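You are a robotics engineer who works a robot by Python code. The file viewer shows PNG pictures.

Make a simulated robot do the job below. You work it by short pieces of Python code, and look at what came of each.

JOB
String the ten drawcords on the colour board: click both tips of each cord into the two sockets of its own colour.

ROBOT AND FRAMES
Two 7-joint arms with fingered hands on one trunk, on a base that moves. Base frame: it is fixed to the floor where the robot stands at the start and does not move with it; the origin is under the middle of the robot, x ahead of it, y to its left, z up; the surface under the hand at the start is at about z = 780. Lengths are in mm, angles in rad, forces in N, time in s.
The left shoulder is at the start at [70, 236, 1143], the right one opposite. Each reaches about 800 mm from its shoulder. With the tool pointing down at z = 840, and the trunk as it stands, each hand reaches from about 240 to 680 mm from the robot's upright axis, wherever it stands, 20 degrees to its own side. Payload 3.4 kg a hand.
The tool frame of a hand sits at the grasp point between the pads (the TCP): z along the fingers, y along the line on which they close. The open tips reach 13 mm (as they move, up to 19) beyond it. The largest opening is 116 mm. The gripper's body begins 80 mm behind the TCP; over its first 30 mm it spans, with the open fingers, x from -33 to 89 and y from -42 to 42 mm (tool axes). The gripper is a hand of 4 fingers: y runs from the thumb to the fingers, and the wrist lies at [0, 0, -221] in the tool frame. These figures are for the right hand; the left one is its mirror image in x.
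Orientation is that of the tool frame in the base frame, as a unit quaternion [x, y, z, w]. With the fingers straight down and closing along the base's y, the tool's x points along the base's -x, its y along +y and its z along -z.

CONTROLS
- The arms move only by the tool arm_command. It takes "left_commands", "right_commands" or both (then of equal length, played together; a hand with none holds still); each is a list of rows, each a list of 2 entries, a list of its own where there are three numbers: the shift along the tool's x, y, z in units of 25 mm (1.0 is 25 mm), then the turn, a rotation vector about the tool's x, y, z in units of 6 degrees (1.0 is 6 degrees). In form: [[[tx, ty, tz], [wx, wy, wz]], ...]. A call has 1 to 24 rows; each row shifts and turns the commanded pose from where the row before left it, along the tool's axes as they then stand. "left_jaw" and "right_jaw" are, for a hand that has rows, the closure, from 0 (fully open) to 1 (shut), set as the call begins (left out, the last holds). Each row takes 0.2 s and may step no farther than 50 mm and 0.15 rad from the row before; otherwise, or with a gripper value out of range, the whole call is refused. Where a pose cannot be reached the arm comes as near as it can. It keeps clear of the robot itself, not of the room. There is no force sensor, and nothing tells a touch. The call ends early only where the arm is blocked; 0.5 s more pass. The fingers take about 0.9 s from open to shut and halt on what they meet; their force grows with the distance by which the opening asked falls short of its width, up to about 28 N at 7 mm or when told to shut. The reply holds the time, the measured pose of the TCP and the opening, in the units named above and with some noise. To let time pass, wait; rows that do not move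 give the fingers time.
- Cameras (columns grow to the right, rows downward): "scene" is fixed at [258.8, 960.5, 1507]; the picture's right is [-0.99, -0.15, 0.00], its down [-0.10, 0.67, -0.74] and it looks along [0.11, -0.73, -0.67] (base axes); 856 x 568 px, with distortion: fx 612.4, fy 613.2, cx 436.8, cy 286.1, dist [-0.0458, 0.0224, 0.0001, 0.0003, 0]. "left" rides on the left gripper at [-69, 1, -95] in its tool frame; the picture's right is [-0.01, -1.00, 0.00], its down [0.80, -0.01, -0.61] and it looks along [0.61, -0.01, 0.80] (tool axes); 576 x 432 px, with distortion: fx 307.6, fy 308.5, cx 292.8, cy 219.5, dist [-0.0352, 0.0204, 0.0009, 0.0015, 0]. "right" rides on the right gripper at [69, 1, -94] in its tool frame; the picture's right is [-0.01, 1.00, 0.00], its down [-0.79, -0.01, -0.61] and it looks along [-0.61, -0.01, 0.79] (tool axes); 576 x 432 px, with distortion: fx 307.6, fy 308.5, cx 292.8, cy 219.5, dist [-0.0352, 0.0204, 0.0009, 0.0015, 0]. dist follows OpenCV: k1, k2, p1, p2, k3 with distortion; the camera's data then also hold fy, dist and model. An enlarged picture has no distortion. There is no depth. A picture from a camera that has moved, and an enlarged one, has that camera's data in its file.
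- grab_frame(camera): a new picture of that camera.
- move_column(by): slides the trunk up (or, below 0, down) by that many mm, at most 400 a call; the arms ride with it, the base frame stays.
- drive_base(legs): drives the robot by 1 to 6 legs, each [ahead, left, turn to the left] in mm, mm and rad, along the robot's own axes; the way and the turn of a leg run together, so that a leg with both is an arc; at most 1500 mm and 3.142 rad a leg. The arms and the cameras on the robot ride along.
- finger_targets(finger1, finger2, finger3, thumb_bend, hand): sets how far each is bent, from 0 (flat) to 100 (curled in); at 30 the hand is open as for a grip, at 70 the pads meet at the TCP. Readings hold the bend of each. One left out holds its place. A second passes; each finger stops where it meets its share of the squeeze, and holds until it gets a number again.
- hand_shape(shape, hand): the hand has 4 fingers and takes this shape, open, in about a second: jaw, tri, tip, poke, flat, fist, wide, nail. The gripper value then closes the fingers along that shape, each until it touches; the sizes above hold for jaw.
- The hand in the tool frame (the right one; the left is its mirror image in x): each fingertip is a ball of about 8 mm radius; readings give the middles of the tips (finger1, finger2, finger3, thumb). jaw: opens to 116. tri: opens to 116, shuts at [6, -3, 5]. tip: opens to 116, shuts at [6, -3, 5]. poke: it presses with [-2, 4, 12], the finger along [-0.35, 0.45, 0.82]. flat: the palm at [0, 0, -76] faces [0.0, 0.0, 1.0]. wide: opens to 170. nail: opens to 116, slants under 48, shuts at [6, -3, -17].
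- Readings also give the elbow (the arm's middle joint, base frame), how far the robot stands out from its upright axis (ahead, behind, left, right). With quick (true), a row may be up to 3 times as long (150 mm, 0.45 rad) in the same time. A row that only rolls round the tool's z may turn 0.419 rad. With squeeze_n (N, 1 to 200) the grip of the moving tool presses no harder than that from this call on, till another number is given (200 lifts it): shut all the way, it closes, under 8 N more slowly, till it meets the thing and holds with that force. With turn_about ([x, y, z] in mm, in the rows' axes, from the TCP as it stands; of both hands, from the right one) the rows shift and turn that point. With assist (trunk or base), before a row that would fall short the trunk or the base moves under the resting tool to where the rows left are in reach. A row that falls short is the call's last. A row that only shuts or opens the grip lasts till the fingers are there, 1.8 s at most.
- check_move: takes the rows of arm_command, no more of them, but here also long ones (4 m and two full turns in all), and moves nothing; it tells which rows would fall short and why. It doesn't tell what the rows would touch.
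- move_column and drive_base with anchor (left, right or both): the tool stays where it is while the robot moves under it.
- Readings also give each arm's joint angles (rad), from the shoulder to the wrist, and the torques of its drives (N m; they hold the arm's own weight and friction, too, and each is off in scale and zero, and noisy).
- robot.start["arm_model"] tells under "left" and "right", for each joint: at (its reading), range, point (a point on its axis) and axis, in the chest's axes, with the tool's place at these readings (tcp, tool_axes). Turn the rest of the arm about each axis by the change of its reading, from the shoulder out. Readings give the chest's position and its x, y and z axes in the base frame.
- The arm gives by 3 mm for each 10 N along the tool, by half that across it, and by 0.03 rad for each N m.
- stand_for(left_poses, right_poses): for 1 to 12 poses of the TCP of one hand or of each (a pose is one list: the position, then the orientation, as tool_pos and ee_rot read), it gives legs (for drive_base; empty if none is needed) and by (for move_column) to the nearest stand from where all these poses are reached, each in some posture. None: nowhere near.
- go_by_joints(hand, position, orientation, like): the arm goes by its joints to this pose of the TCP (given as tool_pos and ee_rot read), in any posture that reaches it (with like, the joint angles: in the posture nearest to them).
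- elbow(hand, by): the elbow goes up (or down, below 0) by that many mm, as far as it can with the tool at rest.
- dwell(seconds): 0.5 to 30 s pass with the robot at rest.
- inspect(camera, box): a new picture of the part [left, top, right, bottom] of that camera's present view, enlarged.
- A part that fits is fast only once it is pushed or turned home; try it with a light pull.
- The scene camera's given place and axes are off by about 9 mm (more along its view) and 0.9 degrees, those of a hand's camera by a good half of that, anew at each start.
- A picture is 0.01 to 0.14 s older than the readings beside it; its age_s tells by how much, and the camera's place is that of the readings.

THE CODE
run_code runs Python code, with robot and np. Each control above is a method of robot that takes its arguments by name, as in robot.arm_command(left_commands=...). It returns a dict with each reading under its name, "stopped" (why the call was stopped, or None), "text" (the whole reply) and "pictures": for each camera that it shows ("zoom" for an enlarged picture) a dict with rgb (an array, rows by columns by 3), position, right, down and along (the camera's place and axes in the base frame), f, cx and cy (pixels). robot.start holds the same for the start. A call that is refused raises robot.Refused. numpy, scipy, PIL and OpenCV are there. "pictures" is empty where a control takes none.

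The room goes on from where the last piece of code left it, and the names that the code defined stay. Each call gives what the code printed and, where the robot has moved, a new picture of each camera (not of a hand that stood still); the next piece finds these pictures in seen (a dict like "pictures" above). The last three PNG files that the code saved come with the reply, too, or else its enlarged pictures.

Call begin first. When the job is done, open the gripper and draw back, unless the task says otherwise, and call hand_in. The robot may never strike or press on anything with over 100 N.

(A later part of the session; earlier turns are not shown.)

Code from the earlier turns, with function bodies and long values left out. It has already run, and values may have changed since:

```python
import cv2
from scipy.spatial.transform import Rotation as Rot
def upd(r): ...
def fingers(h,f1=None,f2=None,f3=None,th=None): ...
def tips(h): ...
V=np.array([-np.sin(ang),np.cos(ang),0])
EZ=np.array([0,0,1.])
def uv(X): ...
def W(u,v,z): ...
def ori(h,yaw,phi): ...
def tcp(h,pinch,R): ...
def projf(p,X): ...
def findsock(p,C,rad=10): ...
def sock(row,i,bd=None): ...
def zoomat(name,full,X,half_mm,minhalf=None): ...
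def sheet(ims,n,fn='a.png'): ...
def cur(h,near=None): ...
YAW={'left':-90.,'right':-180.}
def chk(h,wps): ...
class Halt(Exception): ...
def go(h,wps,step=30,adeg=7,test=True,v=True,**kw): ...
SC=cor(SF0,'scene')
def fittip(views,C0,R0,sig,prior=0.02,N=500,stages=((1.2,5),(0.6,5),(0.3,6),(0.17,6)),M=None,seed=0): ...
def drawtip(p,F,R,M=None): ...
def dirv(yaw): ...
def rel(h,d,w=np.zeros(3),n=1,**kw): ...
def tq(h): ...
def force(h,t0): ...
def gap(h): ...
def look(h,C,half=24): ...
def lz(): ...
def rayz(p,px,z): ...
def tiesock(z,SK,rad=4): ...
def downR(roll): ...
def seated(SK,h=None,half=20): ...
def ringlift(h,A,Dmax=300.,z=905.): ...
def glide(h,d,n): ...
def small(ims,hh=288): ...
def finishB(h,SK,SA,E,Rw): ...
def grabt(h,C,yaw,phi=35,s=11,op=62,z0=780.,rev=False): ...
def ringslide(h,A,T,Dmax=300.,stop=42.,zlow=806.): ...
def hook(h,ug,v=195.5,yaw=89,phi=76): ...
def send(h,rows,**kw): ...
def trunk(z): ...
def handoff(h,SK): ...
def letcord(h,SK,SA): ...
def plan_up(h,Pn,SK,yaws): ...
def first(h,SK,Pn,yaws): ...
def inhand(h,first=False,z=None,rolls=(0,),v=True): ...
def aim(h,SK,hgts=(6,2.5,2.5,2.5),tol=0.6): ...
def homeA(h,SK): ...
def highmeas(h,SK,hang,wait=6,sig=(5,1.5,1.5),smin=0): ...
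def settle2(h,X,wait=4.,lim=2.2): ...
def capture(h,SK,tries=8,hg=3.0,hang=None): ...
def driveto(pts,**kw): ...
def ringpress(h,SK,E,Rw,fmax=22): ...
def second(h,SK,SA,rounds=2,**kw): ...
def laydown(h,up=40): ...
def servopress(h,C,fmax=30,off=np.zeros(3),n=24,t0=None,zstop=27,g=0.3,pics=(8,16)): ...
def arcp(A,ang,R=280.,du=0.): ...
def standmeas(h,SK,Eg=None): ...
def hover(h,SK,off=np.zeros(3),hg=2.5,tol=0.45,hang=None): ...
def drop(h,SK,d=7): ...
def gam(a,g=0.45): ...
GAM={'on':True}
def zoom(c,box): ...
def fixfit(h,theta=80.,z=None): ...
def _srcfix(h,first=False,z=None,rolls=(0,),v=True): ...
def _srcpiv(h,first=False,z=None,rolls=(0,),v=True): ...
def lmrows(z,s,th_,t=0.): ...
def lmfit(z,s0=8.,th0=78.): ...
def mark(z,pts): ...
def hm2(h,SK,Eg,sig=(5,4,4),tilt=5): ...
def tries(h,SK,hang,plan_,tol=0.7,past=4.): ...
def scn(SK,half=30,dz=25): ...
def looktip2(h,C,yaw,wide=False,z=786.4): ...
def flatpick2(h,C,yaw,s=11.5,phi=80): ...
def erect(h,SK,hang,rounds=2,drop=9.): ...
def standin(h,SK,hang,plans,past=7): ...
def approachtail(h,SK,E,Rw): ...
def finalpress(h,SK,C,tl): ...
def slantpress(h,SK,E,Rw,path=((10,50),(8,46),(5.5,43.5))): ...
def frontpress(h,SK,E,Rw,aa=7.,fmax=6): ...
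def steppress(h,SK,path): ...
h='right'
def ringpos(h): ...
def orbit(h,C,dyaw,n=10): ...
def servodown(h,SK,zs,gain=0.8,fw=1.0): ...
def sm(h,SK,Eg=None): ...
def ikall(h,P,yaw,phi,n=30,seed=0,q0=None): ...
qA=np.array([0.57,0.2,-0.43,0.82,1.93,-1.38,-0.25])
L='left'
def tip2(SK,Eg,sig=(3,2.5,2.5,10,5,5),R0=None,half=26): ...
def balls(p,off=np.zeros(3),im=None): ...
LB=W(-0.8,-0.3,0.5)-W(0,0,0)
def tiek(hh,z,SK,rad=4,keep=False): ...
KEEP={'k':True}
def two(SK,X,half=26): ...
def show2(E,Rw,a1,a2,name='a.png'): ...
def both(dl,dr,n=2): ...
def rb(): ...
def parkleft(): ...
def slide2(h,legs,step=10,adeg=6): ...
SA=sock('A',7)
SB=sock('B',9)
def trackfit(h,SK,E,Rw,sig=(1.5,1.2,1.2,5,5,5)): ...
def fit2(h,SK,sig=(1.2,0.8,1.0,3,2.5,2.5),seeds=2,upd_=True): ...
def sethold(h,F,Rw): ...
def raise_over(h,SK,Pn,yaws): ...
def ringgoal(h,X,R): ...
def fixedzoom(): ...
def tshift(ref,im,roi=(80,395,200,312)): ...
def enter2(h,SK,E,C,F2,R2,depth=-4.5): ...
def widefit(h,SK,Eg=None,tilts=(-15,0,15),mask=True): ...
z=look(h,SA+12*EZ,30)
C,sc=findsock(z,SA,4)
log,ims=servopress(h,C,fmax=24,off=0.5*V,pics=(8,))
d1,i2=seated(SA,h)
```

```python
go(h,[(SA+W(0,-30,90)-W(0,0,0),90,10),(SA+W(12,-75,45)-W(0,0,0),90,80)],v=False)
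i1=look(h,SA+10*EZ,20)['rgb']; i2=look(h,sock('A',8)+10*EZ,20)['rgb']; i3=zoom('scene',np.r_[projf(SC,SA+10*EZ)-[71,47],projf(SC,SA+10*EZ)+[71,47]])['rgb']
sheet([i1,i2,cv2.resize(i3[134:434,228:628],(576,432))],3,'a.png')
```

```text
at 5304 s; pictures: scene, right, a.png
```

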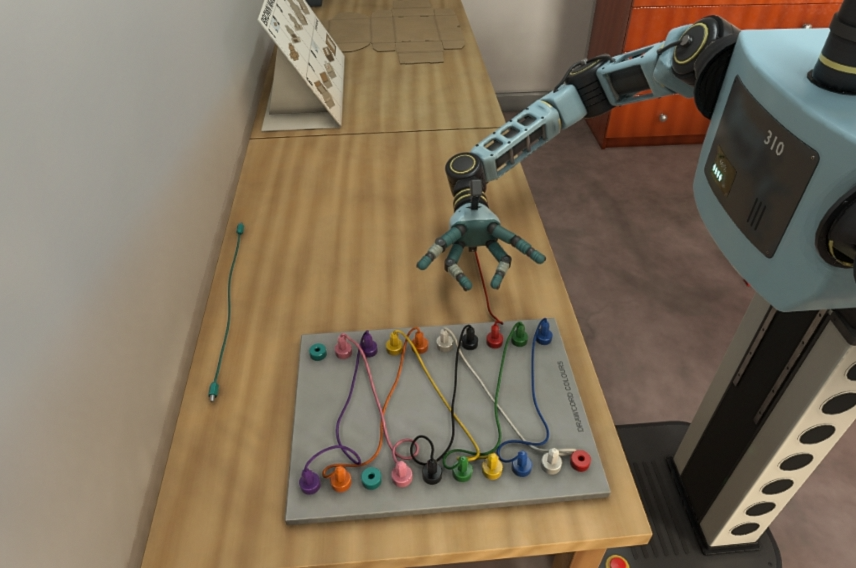

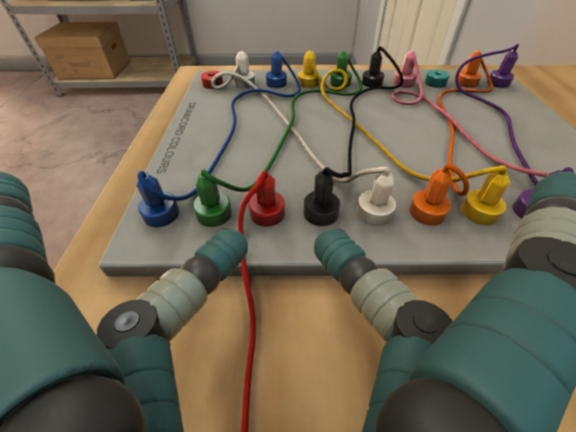

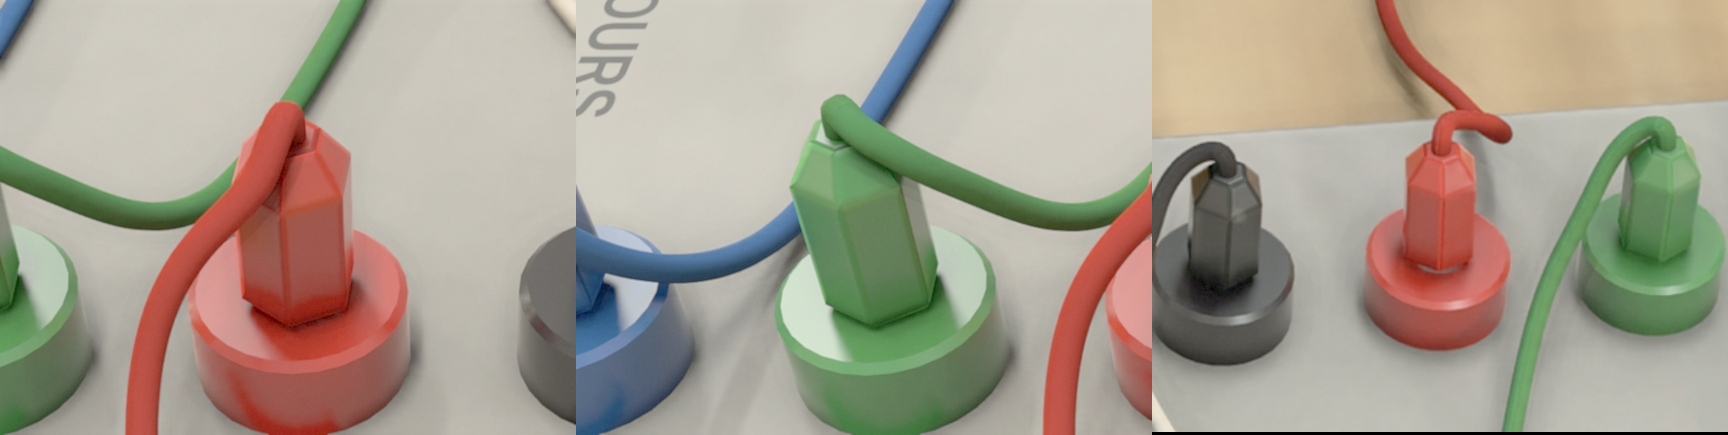

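```python
def seat2(SK,h,half=20,show=False):
    vs=[tiesock(zoomat('scene',SC,SK+10*EZ,30),SK,2)[0],tiesock(look(h,SK+10*EZ,half),SK,5)[0]]; best=None
    for k,ro in enumerate((0,20,40)):
        o=fittip(vs,SK+10.3*EZ,downR(ro),[1.2,.5,.5,10,2,2],prior=0.005,N=300,stages=((0.6,3),(0.35,5),(0.18,6)),seed=k)
        if best is None or o[2]>best[2]: best=o
    F,Rw,sc,mu=best; print(' shoulder',uv(F-SK),'axis',uv(Rw[:,0])[:2],'sc %.2f'%sc)
    return F,Rw,[drawtip(v_,F,Rw) for v_ in vs]
for i in (8,7,6,5): F,Rw,ims=seat2(sock('A',i),h)
```

```text
shoulder [ 0.04  0.03 -0.16] axis [-0.01 -0.01] sc 4.75
 shoulder [ 0.23 -0.52  0.46] axis [-0.03  0.07] sc 4.85
 shoulder [ 0.15 -0.22  0.52] axis [ 0.   -0.02] sc 5.07
 shoulder [ 0.14 -0.48  1.02] axis [-0.04 -0.04] sc 4.09
at 5304 s; pictures: 7366_zoom.png, 7367_zoom.png, 7368_zoom.png
```

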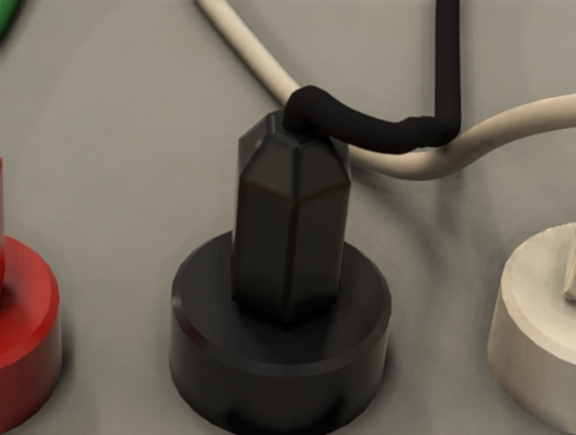

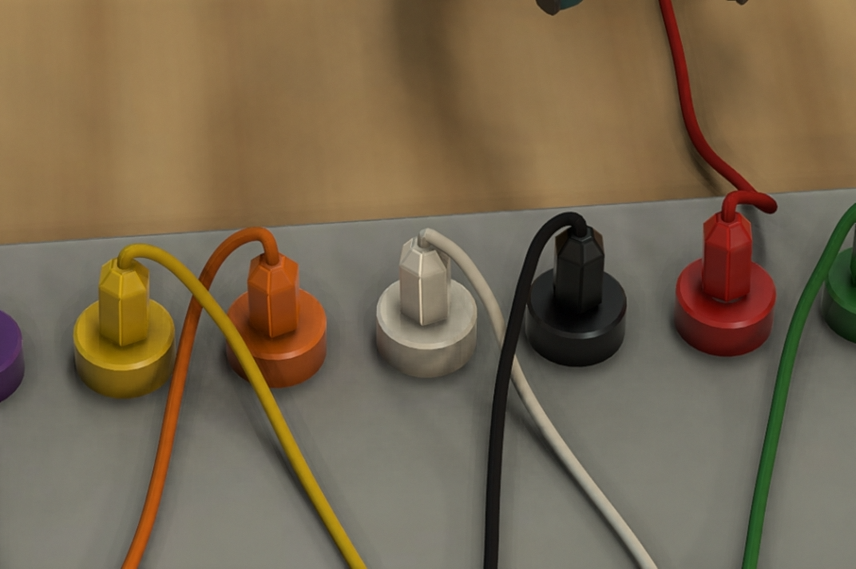

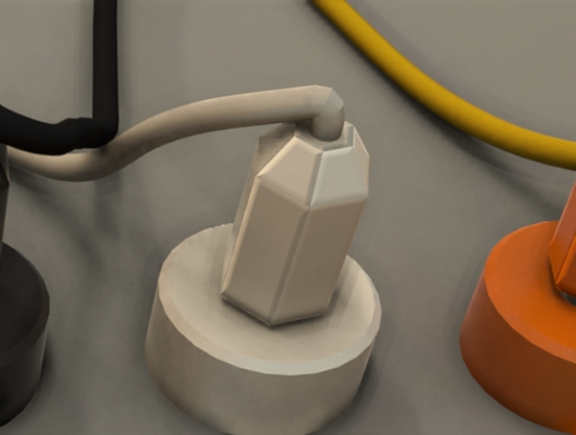

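```python
GAM['on']=False
T=rayz(SC,(465,214),786); print(uv(T))
ims=hook(h,326); sheet(ims,3,'a.png')
```

```text
[341.95 -98.84 786.  ]
 cord at u 331.0 contrast 76
 press 5 [332.47 187.26 785.67] [ 0.66  0.6  -5.35]
 at [331.84 192.59 788.18] [ 1.17  1.99 -0.99]
 closed 1 [-18.7   3.8   2.1 -18.8  -8.4   4.6]
 gap 14.6
 gap 15.1
at 5321 s; pictures: scene, right, a.png
```

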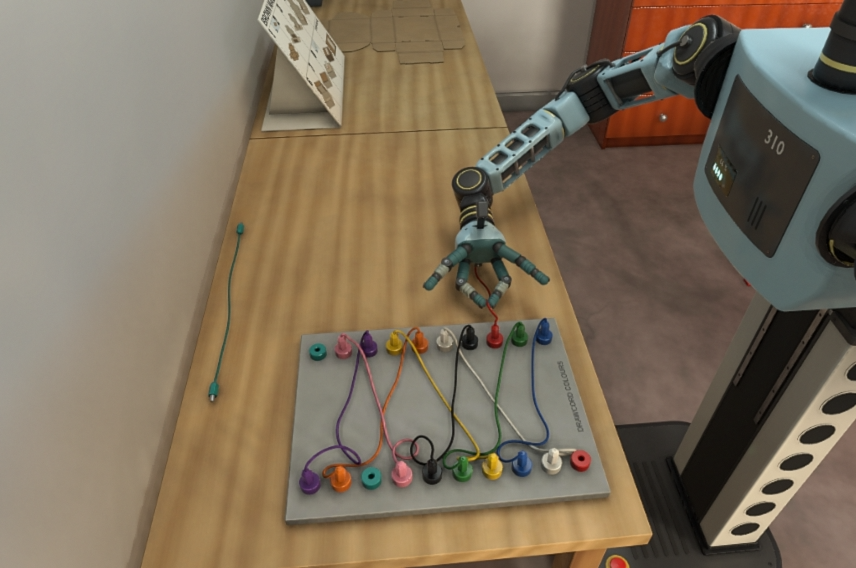

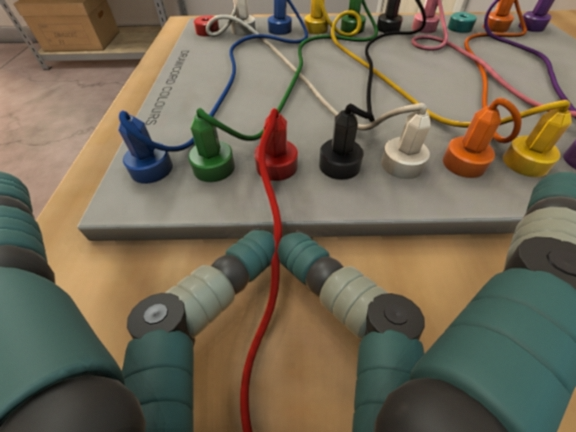

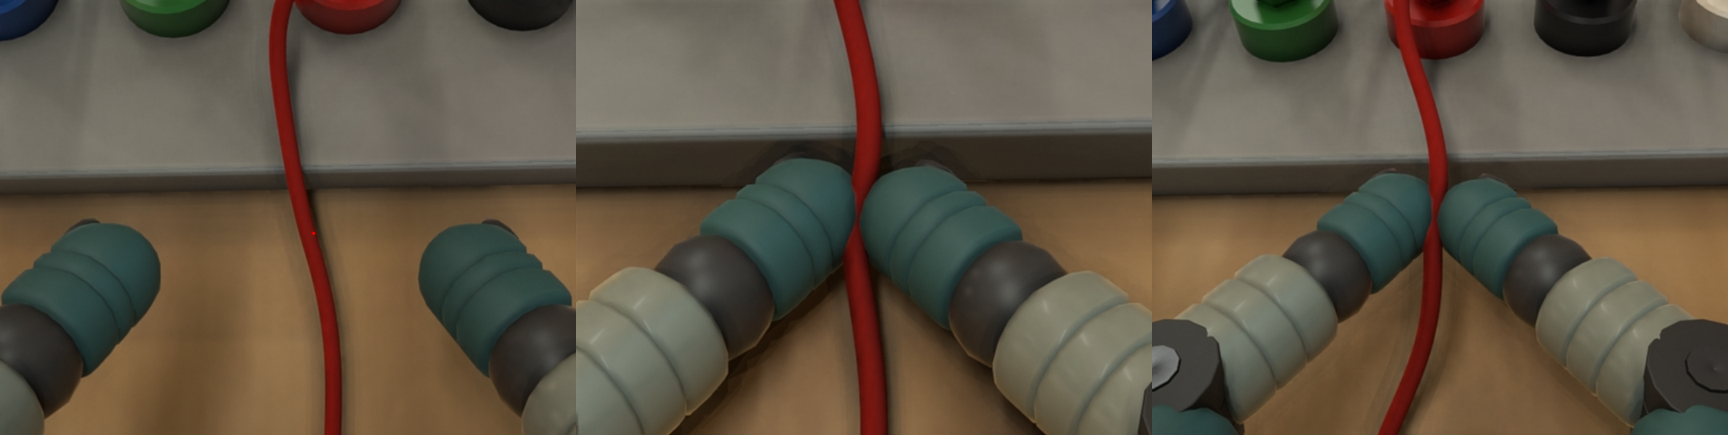

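```python
print(uv(ringpos(h))); t0=tq(h); ims=[]
for k in range(5):
    P=ringpos(h); rel(h,W(0,-10,0)-W(0,0,0)+np.clip(793-P[2],-7,0)*EZ,n=3); f=force(h,t0); fingers(h,f2=73,f3=73)
    print(uv(ringpos(h)).round(),f.round(1),'gap %.1f'%gap(h)); ims.append(look(h,cur(h)[0],25)['rgb'])
    if gap(h)<13.3 or np.linalg.norm(f)>9: break
sheet(small(ims[-4:]),4,'a.png')
```

```text
[340.31 174.57 810.3 ]
[340. 168. 802.] [ 0.7 -1.7 -3.2] gap 15.9
[342. 155. 795.] [ 0.6  1.2 -1.9] gap 13.6
[341. 145. 795.] [-0.8 -1.3 -0.9] gap 13.6
[342. 135. 792.] [ 0.7  0.3 -1.4] gap 13.6
[342. 125. 794.] [-1.2 -1.9 -0.5] gap 13.6
at 5330 s; pictures: scene, right, a.png
```

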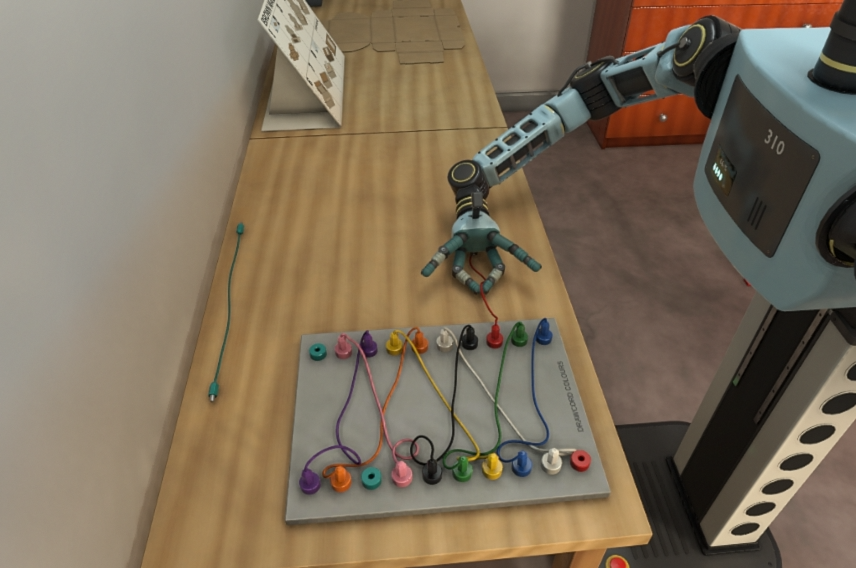

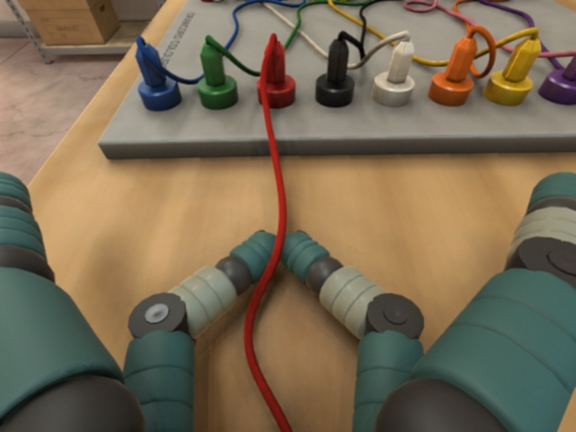

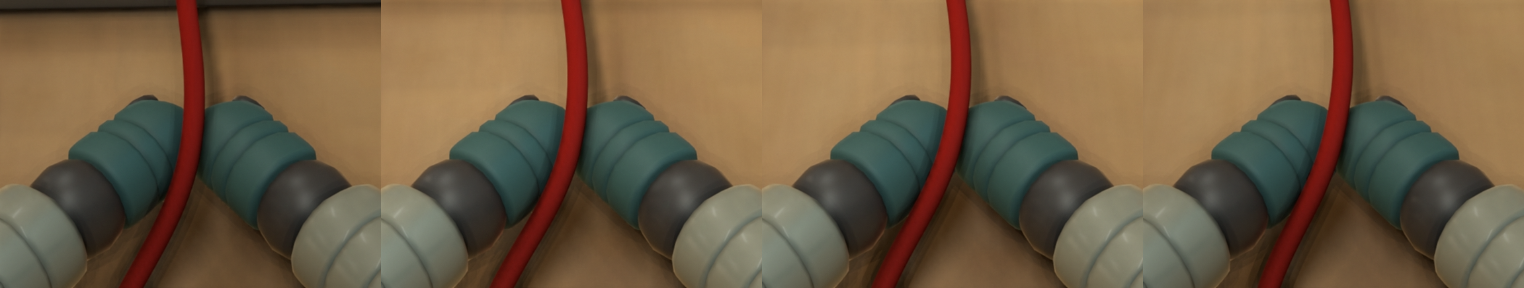

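```python
ims=ringslide(h,SA,T); i3=ringlift(h,SA); sheet(ims+[i3],3,'a.png'); print(gap(h))
```

```text
gaps 13.6 13.6 L 346
right pinch [341.05 -42.8  904.04] err [ 0.63 -0.63 -0.96] yaw 90.4 phi 15.0 q [ 1.    1.39 -1.03  2.    1.69 -1.45  0.56] elb [  69. -229. 1126.]
13.6
at 5343 s; pictures: scene, right, a.png
```

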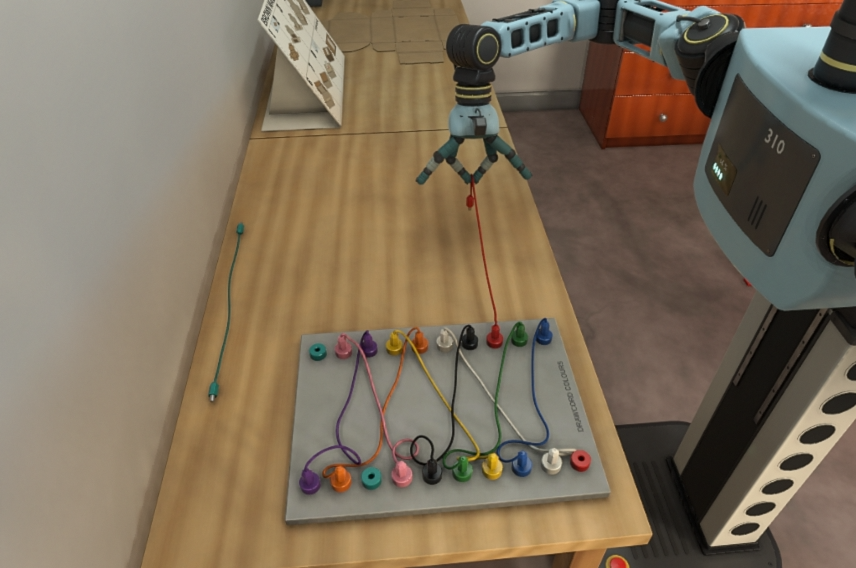

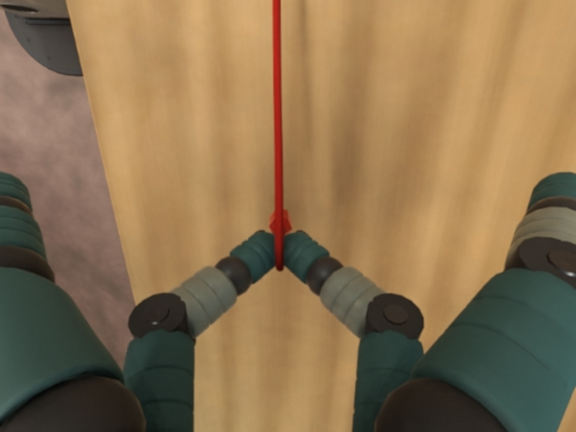

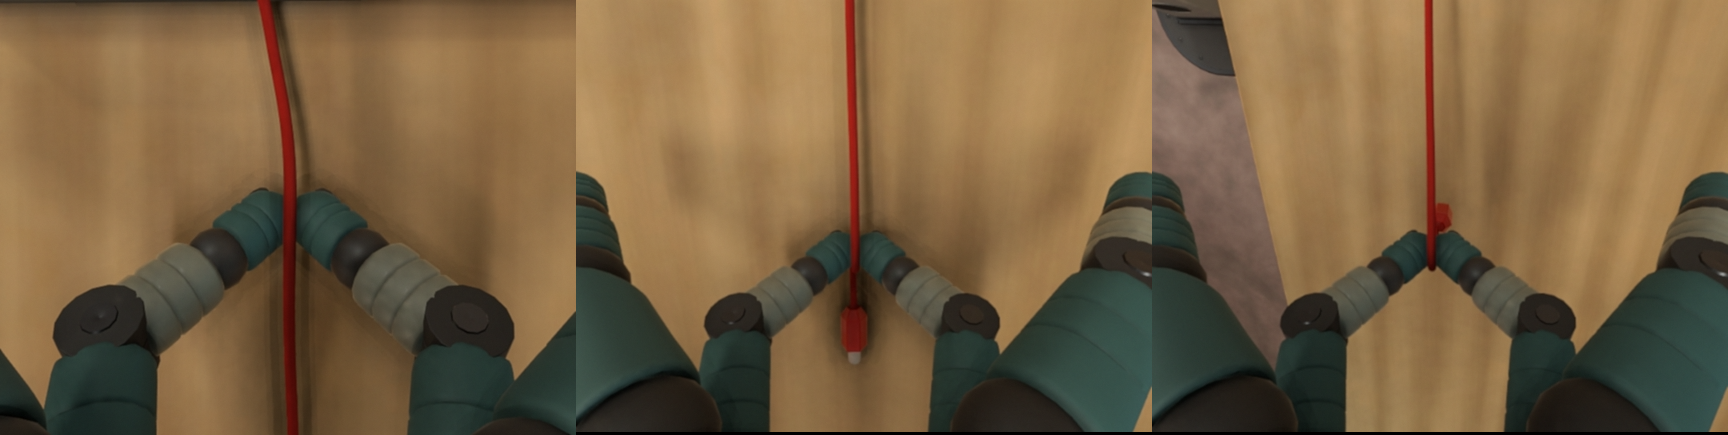

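```python
trunk(1290)
wp=[(arcp(SA,30,278),90,8),(arcp(SA,50,278),105,0),(arcp(SA,70,278),140,0),(arcp(SA,90,278),180,0)]
go(h,wp,step=10,adeg=4); print(gap(h))
driveto([(-110,450)],anchor='right'); print(gap(h))
wp=[(arcp(SA,110,278,-20),225,0),(arcp(SA,130,274,-50),260,0),(arcp(SA,145,268,-75),275,0)]
print(chk(h,wp))
```

```text
chest z 1284
right pinch [ 338.12  246.64 1110.76] err [ 0.17 -0.86  0.77] yaw 180.2 phi -0.2 q [ 1.5   0.42 -1.35  1.91  1.56 -1.77 -0.09] elb [ 263.  -46. 1278.]
13.6
 base -109 449 -0 pinch [ 338.4   246.48 1110.63] q [ 1.47  0.95 -1.3   1.99  1.59 -1.77 -0.54]
13.6
(True, 'every row is in reach')
at 5362 s; pictures: scene, right, left
```

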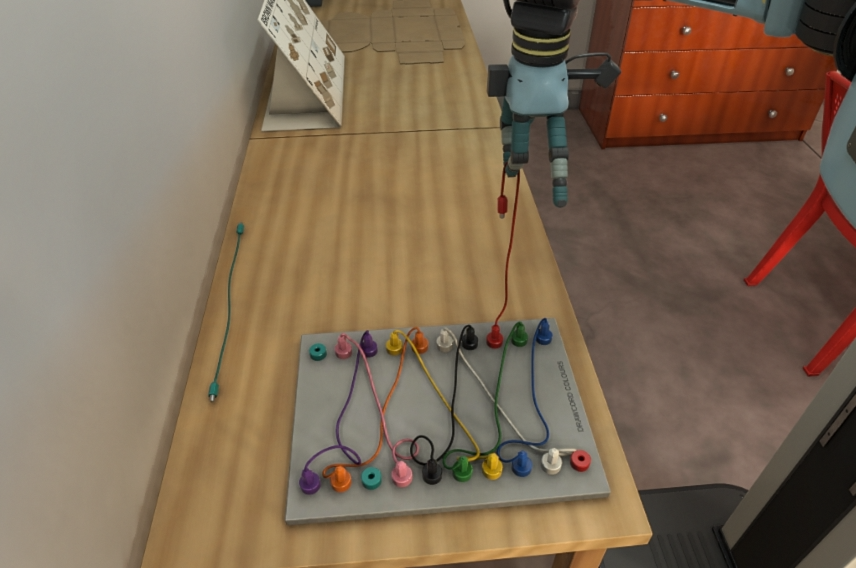

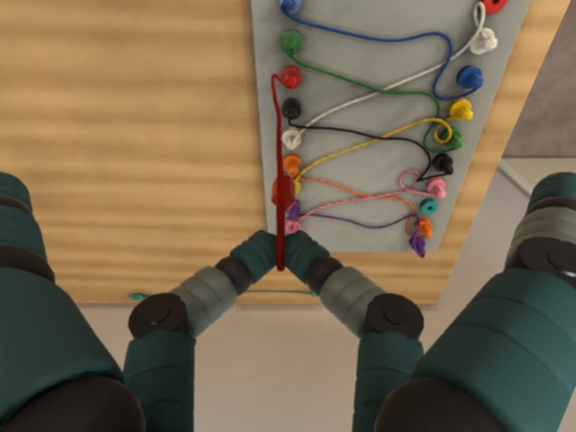

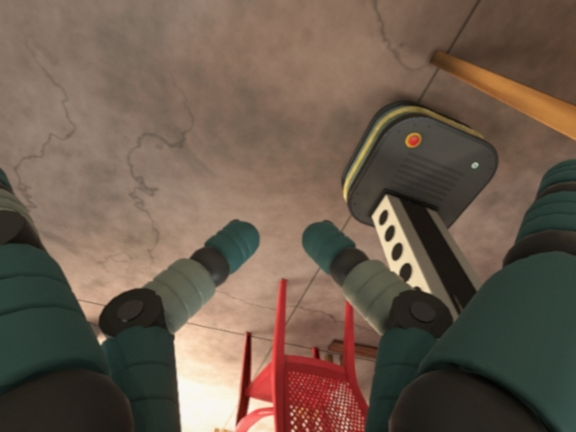

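```python
go(h,wp,step=10,adeg=4)
go(h,[(SB+W(0,-7,120)-W(0,0,0),272,0)],step=8); trunk(1180); print(gap(h))
z=look(h,SB+20*EZ,45); z2=zoomat('scene',SC,SB+45*EZ,70); sheet([z['rgb'],z2['rgb']],2,'a.png')
for yw,ph in ((-88,85),):
    for o in ikall(L,SB+15*EZ,yw,ph,q0=qA): print(yw,ph,'%.2f'%o[0],o[1],o[2])
```

```text
right pinch [262.55 467.34 985.36] err [-0.39  0.3  -0.35] yaw 275.1 phi 0.1 q [ 1.3   0.35 -1.55  1.87  1.31 -1.57 -1.72] elb [ 213.  146. 1221.]
right pinch [258.33 458.9  925.74] err [-0.28 -0.46 -0.25] yaw 272.5 phi -0.1 q [ 1.24  0.37 -1.65  1.84  1.22 -1.46 -1.69] elb [ 208.  141. 1196.]
 chest z 1183
13.6
-88 85 0.81 [-0.08  0.4  -0.35  1.65  1.88 -1.17 -0.11] [-31. 786. 927.]
at 5378 s; pictures: scene, right, left, a.png
```

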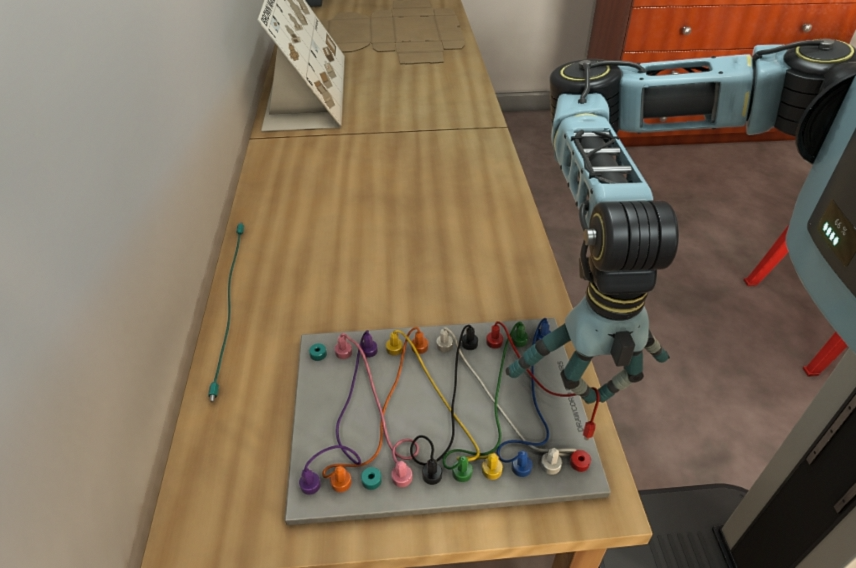

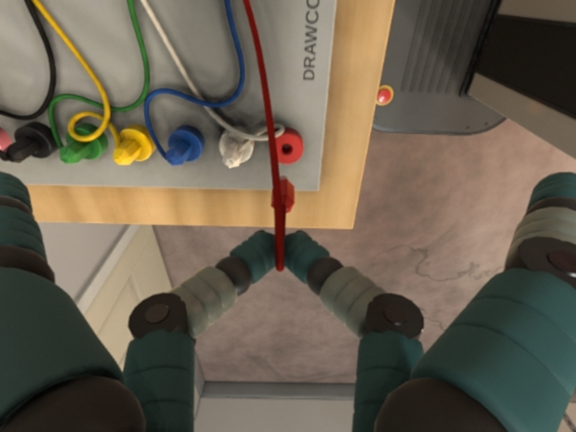

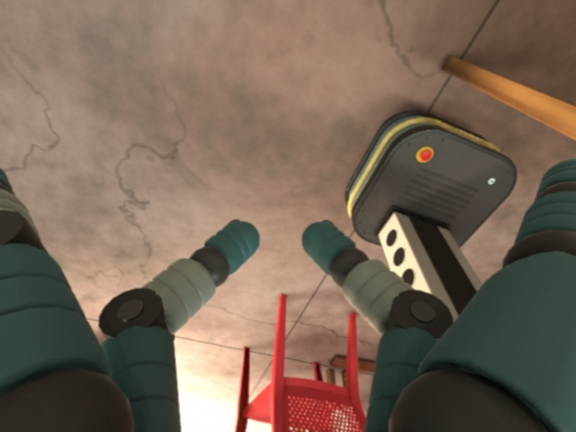

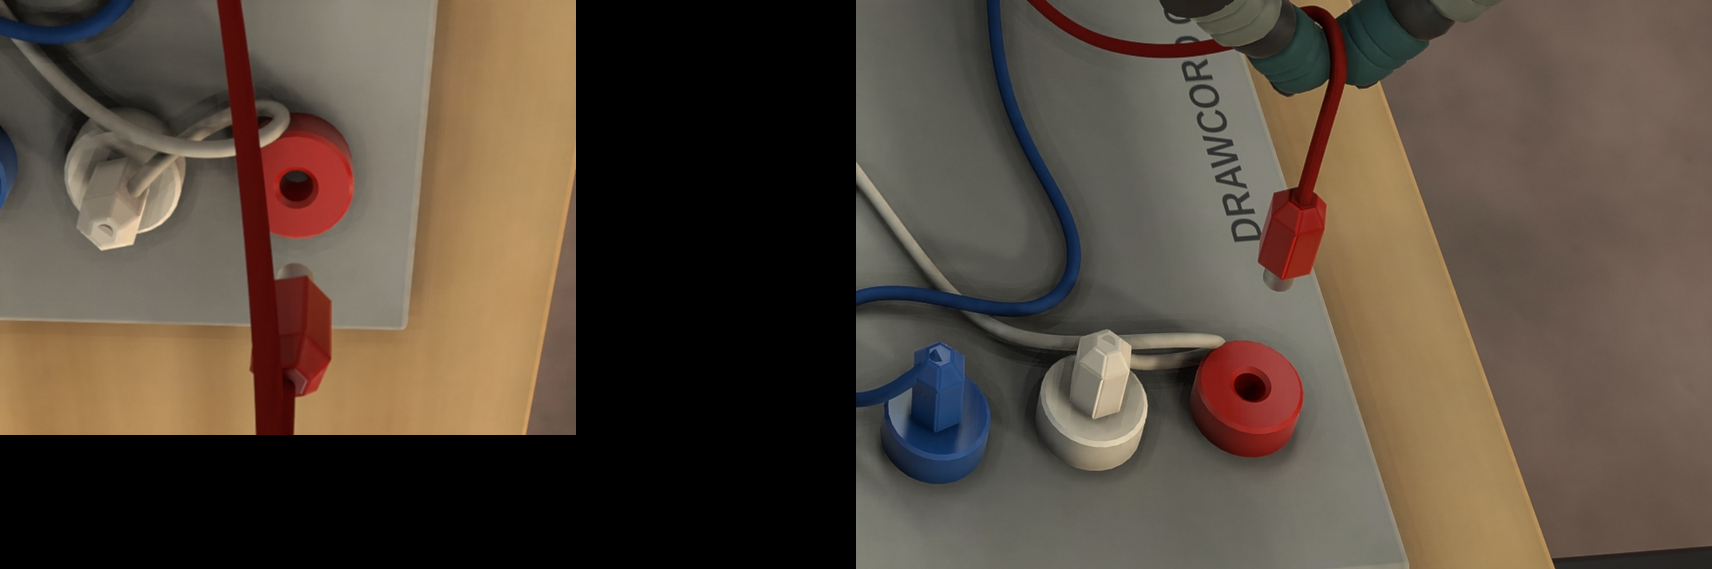

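```python
def leftin(SK,Pm,yw=-88,ph=85):
    ym,fm=-55,70; o=ikall(L,Pm,ym,fm,q0=qA); Rm=ori(L,ym,fm); print(o)
    upd(robot.go_by_joints(hand=L,position=[float(x) for x in tcp(L,Pm,Rm)],orientation=[float(x) for x in Rot.from_matrix(Rm).as_quat()],like=[float(x) for x in o[0][1]]))
    YAW[L]=cur(L,ym)[1]; fingers(L,f2=63,f3=63)
    ok,t=chk(L,[(SK-130*dirv(yw)+70*EZ,yw,ph),(SK-60*dirv(yw)+45*EZ,yw,ph),(SK+45*EZ,yw,ph),(SK+10*EZ,yw,ph)])
    if not ok: raise Halt(t)
    go(L,[(SK-130*dirv(yw)+70*EZ,yw,ph),(SK-60*dirv(yw)+45*EZ,yw,ph)],step=20)
leftin(SB,W(320,800,960))
KEEP['k']=False; TIE={'right':W(0,0.5,0)-W(0,0,0),'left':W(-0.5,3.5,0)-W(0,0,0)}
E,Rw,sc,a1,a2=tip2(SB,SB+38*EZ,sig=(7,3,3,10,4,4),half=38); show2(E,Rw,a1,a2); print(uv(ringpos(h)-SB),gap(L))
```

```text
[(np.float64(0.6404195643561073), array([-0.32,  0.68,  0.62,  1.86,  1.9 , -1.37,  0.41]), array([-78., 872., 983.]))]
left pinch [255.12 527.24 852.08] err [-1.39  0.92  1.09] yaw -88.1 phi 84.9 q [-0.18  0.33 -0.04  1.77  1.8  -1.43  0.  ] elb [-56. 774. 921.]
  pin [ 0.8 -1.9 44.8] axis [0.01 0.03] sc 3.90 ties [-0.92  2.63] [-1.55  3.42]
[  0.42  -7.43 120.75] 35.8
at 5389 s; pictures: scene, left, a.png
```

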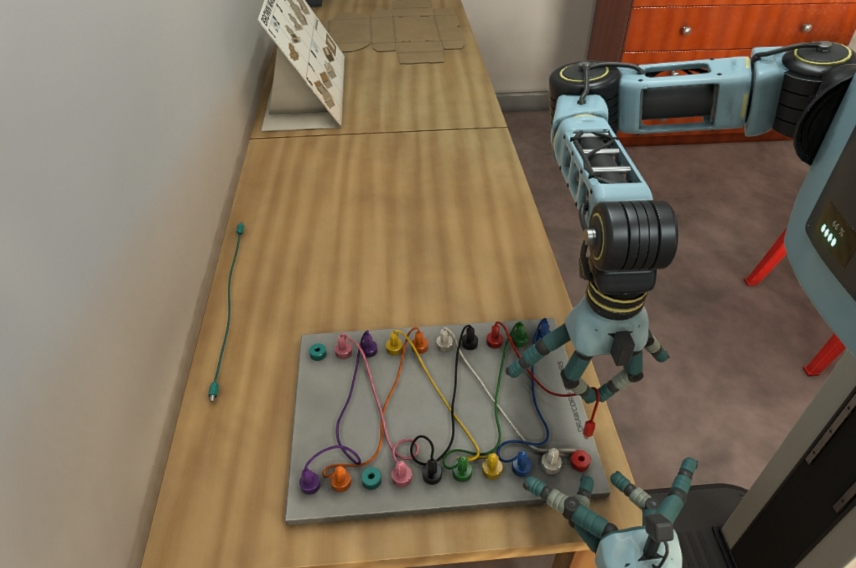

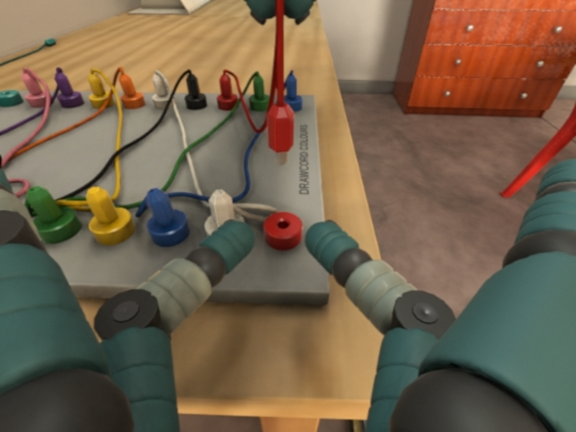

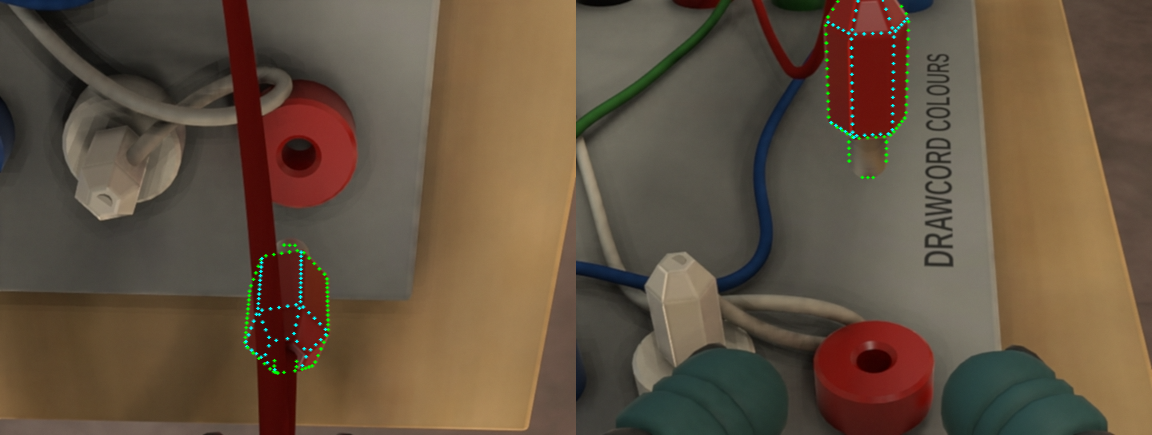

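```python
glide(h,W(-0.8,1.9,-22)-W(0,0,0),12); upd(robot.dwell(seconds=5))
E,Rw,sc,a1,a2=tip2(SB,SB+23*EZ)
G=E-23*Rw[:,0]
glide(L,G-22*dirv(YAW[L])-(ringpos(L)+LB),10); glide(L,G-(ringpos(L)+LB),8); upd(robot.dwell(seconds=2))
E,Rw,sc,a1,a2=tip2(SB,E); print(uv(ringpos(L)+LB-SB),uv(E-23*Rw[:,0]-SB))
F=E-10*Rw[:,0]
sheet([balls(a1,LB,im=drawtip(a1,F,Rw)),balls(a2,LB,im=drawtip(a2,F,Rw))],2,'a.png')
```

```text
pin [-0.   0.7 23.1] axis [0. 0.] sc 4.71 ties [-0.35  1.89] [-1.44  3.22]
  pin [ 0.2  0.3 22.6] axis [ 0.01 -0.01] sc 4.85 ties [-0.25  1.95] [-0.57  2.92]
[ 0.75 -0.1  45.85] [ 0.01  0.46 45.62]
at 5402 s; pictures: scene, right, left, a.png
```

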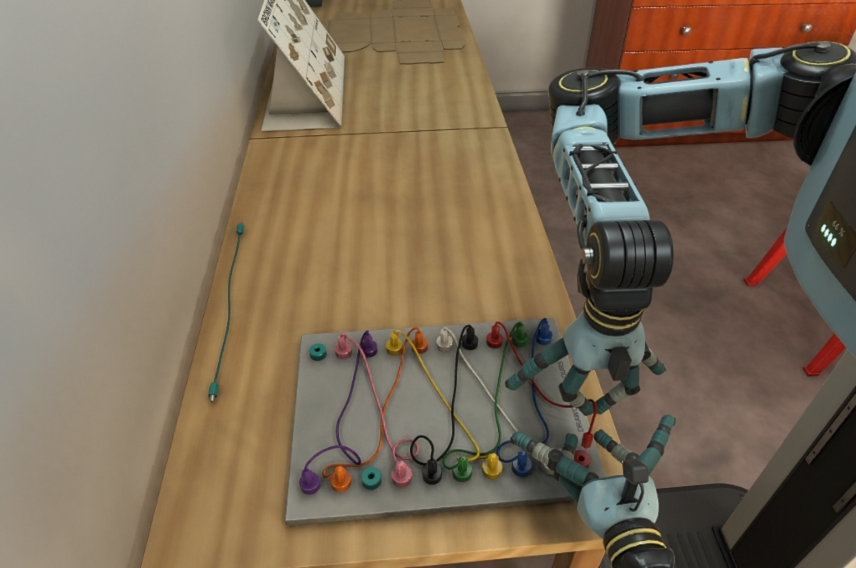

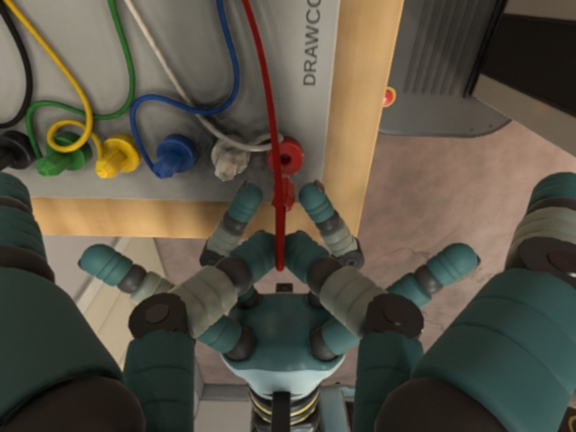

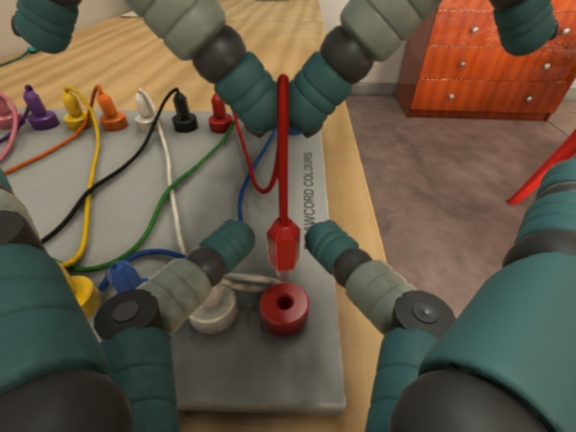

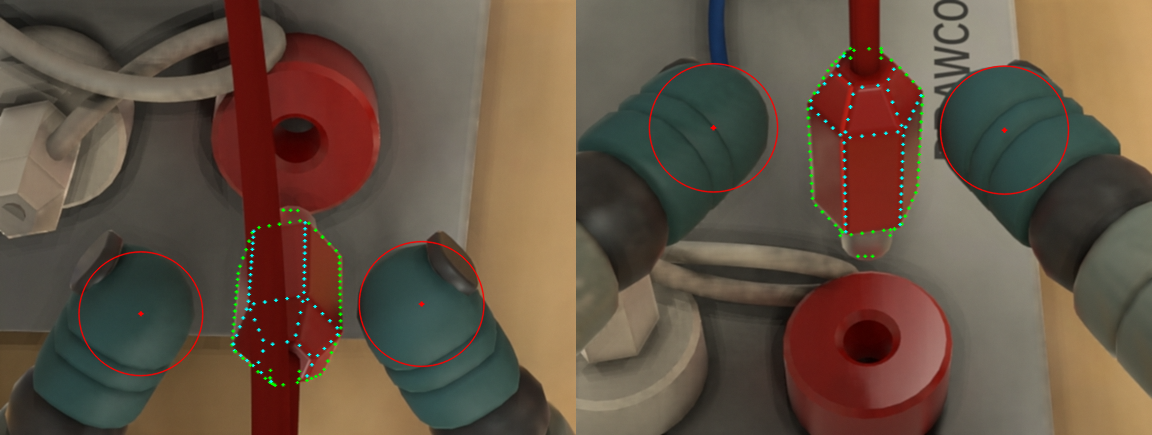

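```python
glide(L,W(-0.9,0.5,0)-W(0,0,0),4)
fingers(L,f2=66,f3=66); fingers(L,f2=72,f3=72); fingers(L,f2=74,f3=74); print(gap(L),tips(L)[1:3].ravel())
E,Rw,sc,a1,a2=tip2(SB,E,sig=(2,2,2,10,6,6)); print(uv(ringpos(L)+LB-SB),uv(E-23*Rw[:,0]-SB))
if gap(L)>22:
    glide(h,-2.5*EZ,4); upd(robot.move_column(by=-16)); E=E-16*EZ; KEEP['k']=True
    for k in range(5):
        E,Rw,sc,a1,a2=tip2(SB,E,sig=(1.5,1.5,1.5,10,4,4),half=20); e=E-(SB+1.5*EZ)
        if np.linalg.norm(e[:2])<0.6 and abs(e[2])<1.2: break
        both(-0.85*e,-0.85*e,4); E=E-0.85*e
show2(E,Rw,a1,a2); print(gap(L),uv(ringpos(L)+LB-SB),uv(ringpos(h)-SB))
```

```text
22.8 [ 19.5  10.9   5.5  19.2 -11.9   5.6]
  pin [ 0.4  0.5 22.7] axis [0.01 0.01] sc 4.55 ties [-0.25  1.95] [0.62 2.86]
[ 0.52 -0.61 46.48] [ 0.17  0.34 45.74]
  pin [-0.3  0.9  7.3] axis [0.   0.03] sc 4.43 ties [-2.08  1.26] [-0.84  2.35]
  pin [ 0.8 -0.1  1.6] axis [ 0.01 -0.  ] sc 4.35 ties [-1.21  1.92] [-0.88  2.08]
  pin [ 0.8 -0.1  1.6] axis [0.01 0.  ] sc 4.36 ties [-1.    1.94] [-0.91  2.16]
  pin [-0.8  1.5 -0.4] axis [0.02 0.02] sc 4.14 ties [0.17 0.89] [-0.7   2.25]
  pin [-0.2 -1.2  3.8] axis [ 0.01 -0.  ] sc 4.28 ties [-0.33  3.34] [-0.75  3.85]
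22.8 [-1.54 -1.47 24.49] [ 2.68 -5.84 74.85]
at 5414 s; pictures: scene, right, left, a.png
```

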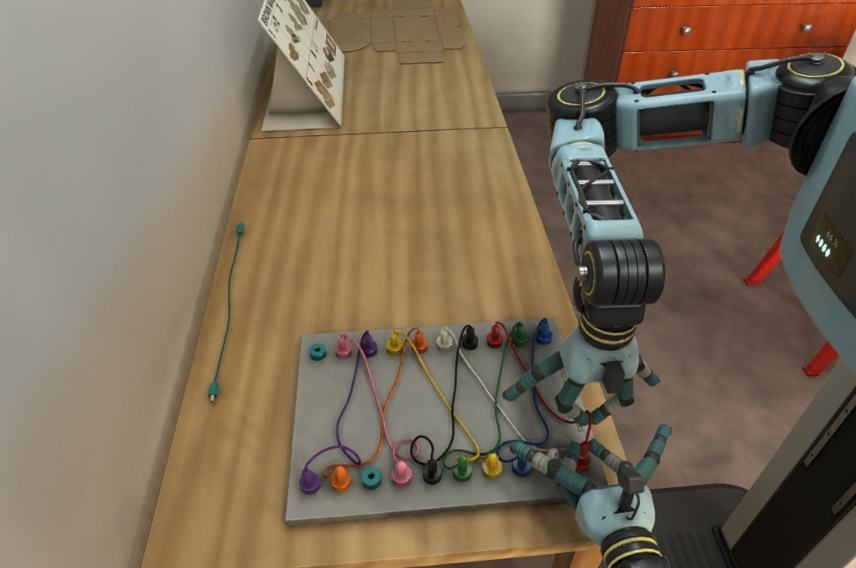

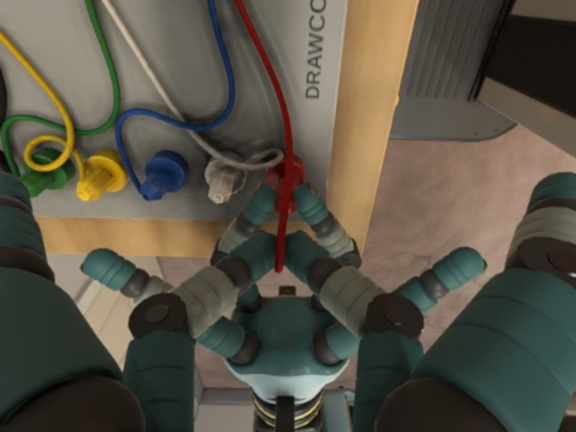

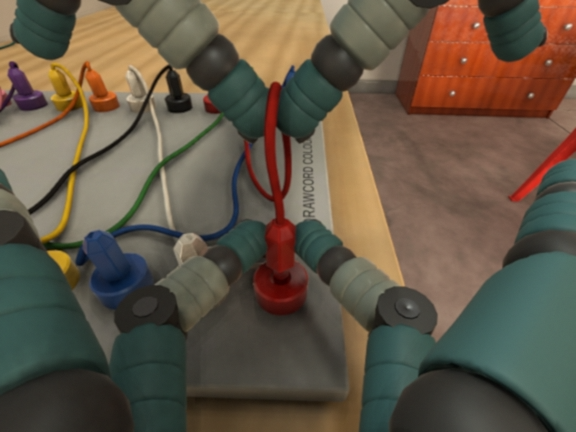

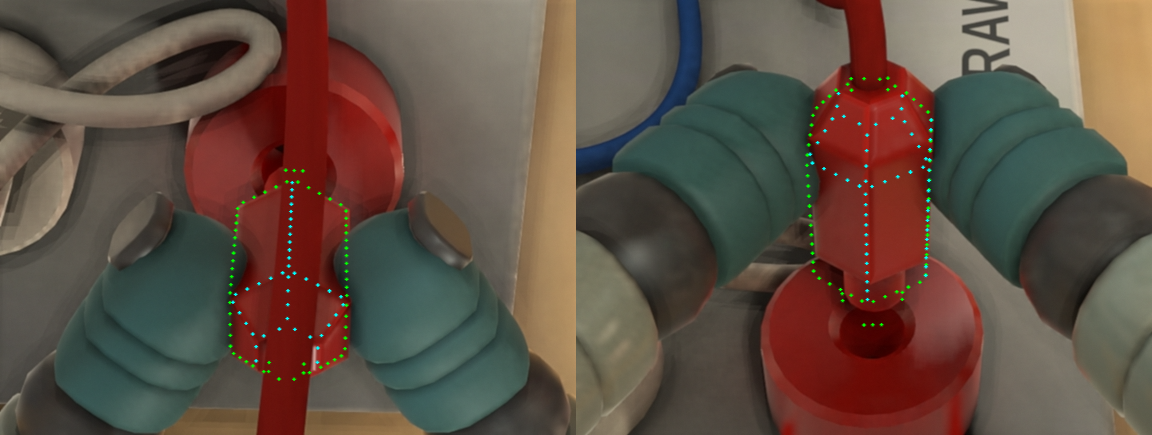

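```python
GAM['on']=True
for k in range(2): E,Rw,sc,a1,a2=tip2(SB,E,sig=(1.5,1.5,1.5,10,3,3),half=20)
show2(E,Rw,a1,a2)
```

```text
pin [-0.1  0.1  0.8] axis [0.01 0.02] sc 4.75 ties [0.88 2.75] [-0.96  2.64]
  pin [-0.1  0.2  0.7] axis [0.01 0.02] sc 4.73 ties [0.88 2.78] [-0.95  2.58]
at 5414 s; pictures: a.png
```

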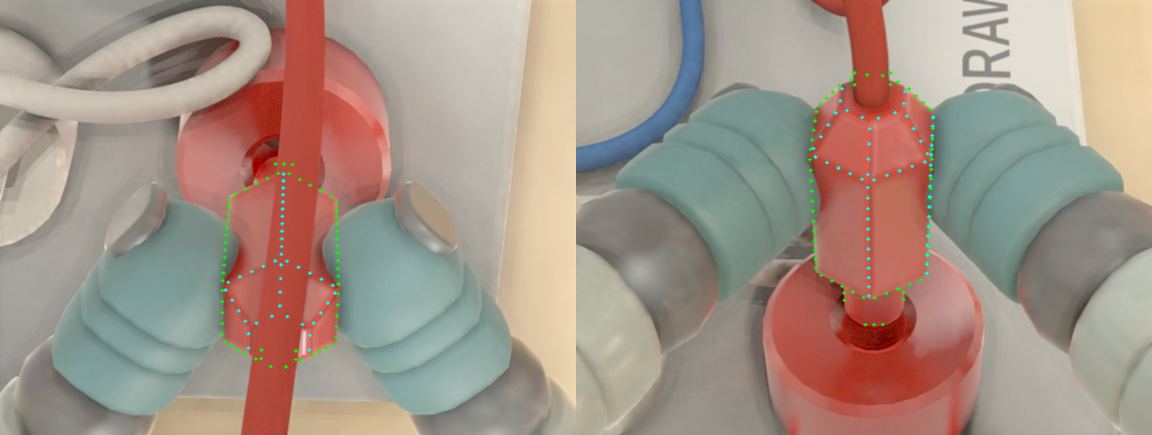

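```python
def pushboth(SK,E,depth=-4.8,n=9):
    t0=tq(L)
    for k in range(n):
        both(-1.3*EZ,-1.3*EZ); f=force(L,t0); E,Rw,sc,a1,a2=tip2(SK,E-1.0*EZ,sig=(1.5,0.8,0.8,10,3,3),half=20)
        print('   pinch',uv(ringpos(L)+LB-SK).round(1),'f',f.round(0),'gap %.1f'%gap(L))
        if -f[2]>10 or (E-SK)[2]<depth or (ringpos(L)-E)[2]<17 or gap(L)<21 or Rw[2,0]>-0.985: break
    show2(E,Rw,a1,a2); return E,Rw,t0
E,Rw,t0=pushboth(SB,E,depth=-6.5,n=10)
```

```text
pin [ 0.5 -1.1 -0.2] axis [ 0.01 -0.01] sc 4.73 ties [1.4  2.06] [0.28 2.81]
   pinch [ 0.3 -2.6 23.1] f [ 0.  0. -0.] gap 22.8
  pin [-1.8 -0.1 -1.4] axis [-0.05  0.03] sc 3.64 ties [0.98 2.37] [-0.63  2.63]
   pinch [-0.2 -1.4 22.9] f [-0. -0. -1.] gap 22.2
  pin [-1.8  0.2 -3. ] axis [-0.03  0.09] sc 3.83 ties [0.98 2.37] [-1.14  3.61]
   pinch [-1.1 -1.4 21.1] f [-0. -0. -3.] gap 22.2
  pin [-2.   0.  -3.3] axis [-0.04  0.04] sc 4.04 ties [0.46 1.47] [-0.65  3.61]
   pinch [-0.6 -1.3 19.8] f [-0.  0. -3.] gap 22.2
  pin [-1.5 -0.  -4. ] axis [-0.02  0.03] sc 3.81 ties [0.79 1.63] [-1.04  4.97]
   pinch [-1.  -0.  18.7] f [-1.  1. -4.] gap 22.2
  pin [-0.  -0.  -4.6] axis [0.03 0.04] sc 4.78 ties [-0.99  1.7 ] [-0.04  2.56]
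   pinch [-0.2 -2.  18.9] f [-1.  0. -4.] gap 22.2
  pin [-0.1 -0.  -4.7] axis [0.03 0.04] sc 4.80 ties [-0.78  0.52] [0.05 2.78]
   pinch [-0.1 -1.8 18.4] f [-2.  2. -5.] gap 22.2
  pin [-0.   0.1 -5.6] axis [0.03 0.07] sc 4.62 ties [-0.52  0.26] [-1.54  3.04]
   pinch [-1.8 -2.  17.3] f [-1.  0. -7.] gap 22.2
  pin [ 0.   0.1 -6. ] axis [0.04 0.07] sc 4.75 ties [0.8  1.87] [-0.86  3.28]
   pinch [-1.1 -1.8 16.6] f [-1.  1. -7.] gap 22.2
  pin [ 0.1  0.2 -6.8] axis [0.04 0.07] sc 4.77 ties [-0.21  0.74] [-0.91  3.14]
   pinch [-1.2 -2.7 13.7] f [-2.  3. -5.] gap 22.2
at 5422 s; pictures: scene, right, left, a.png
```

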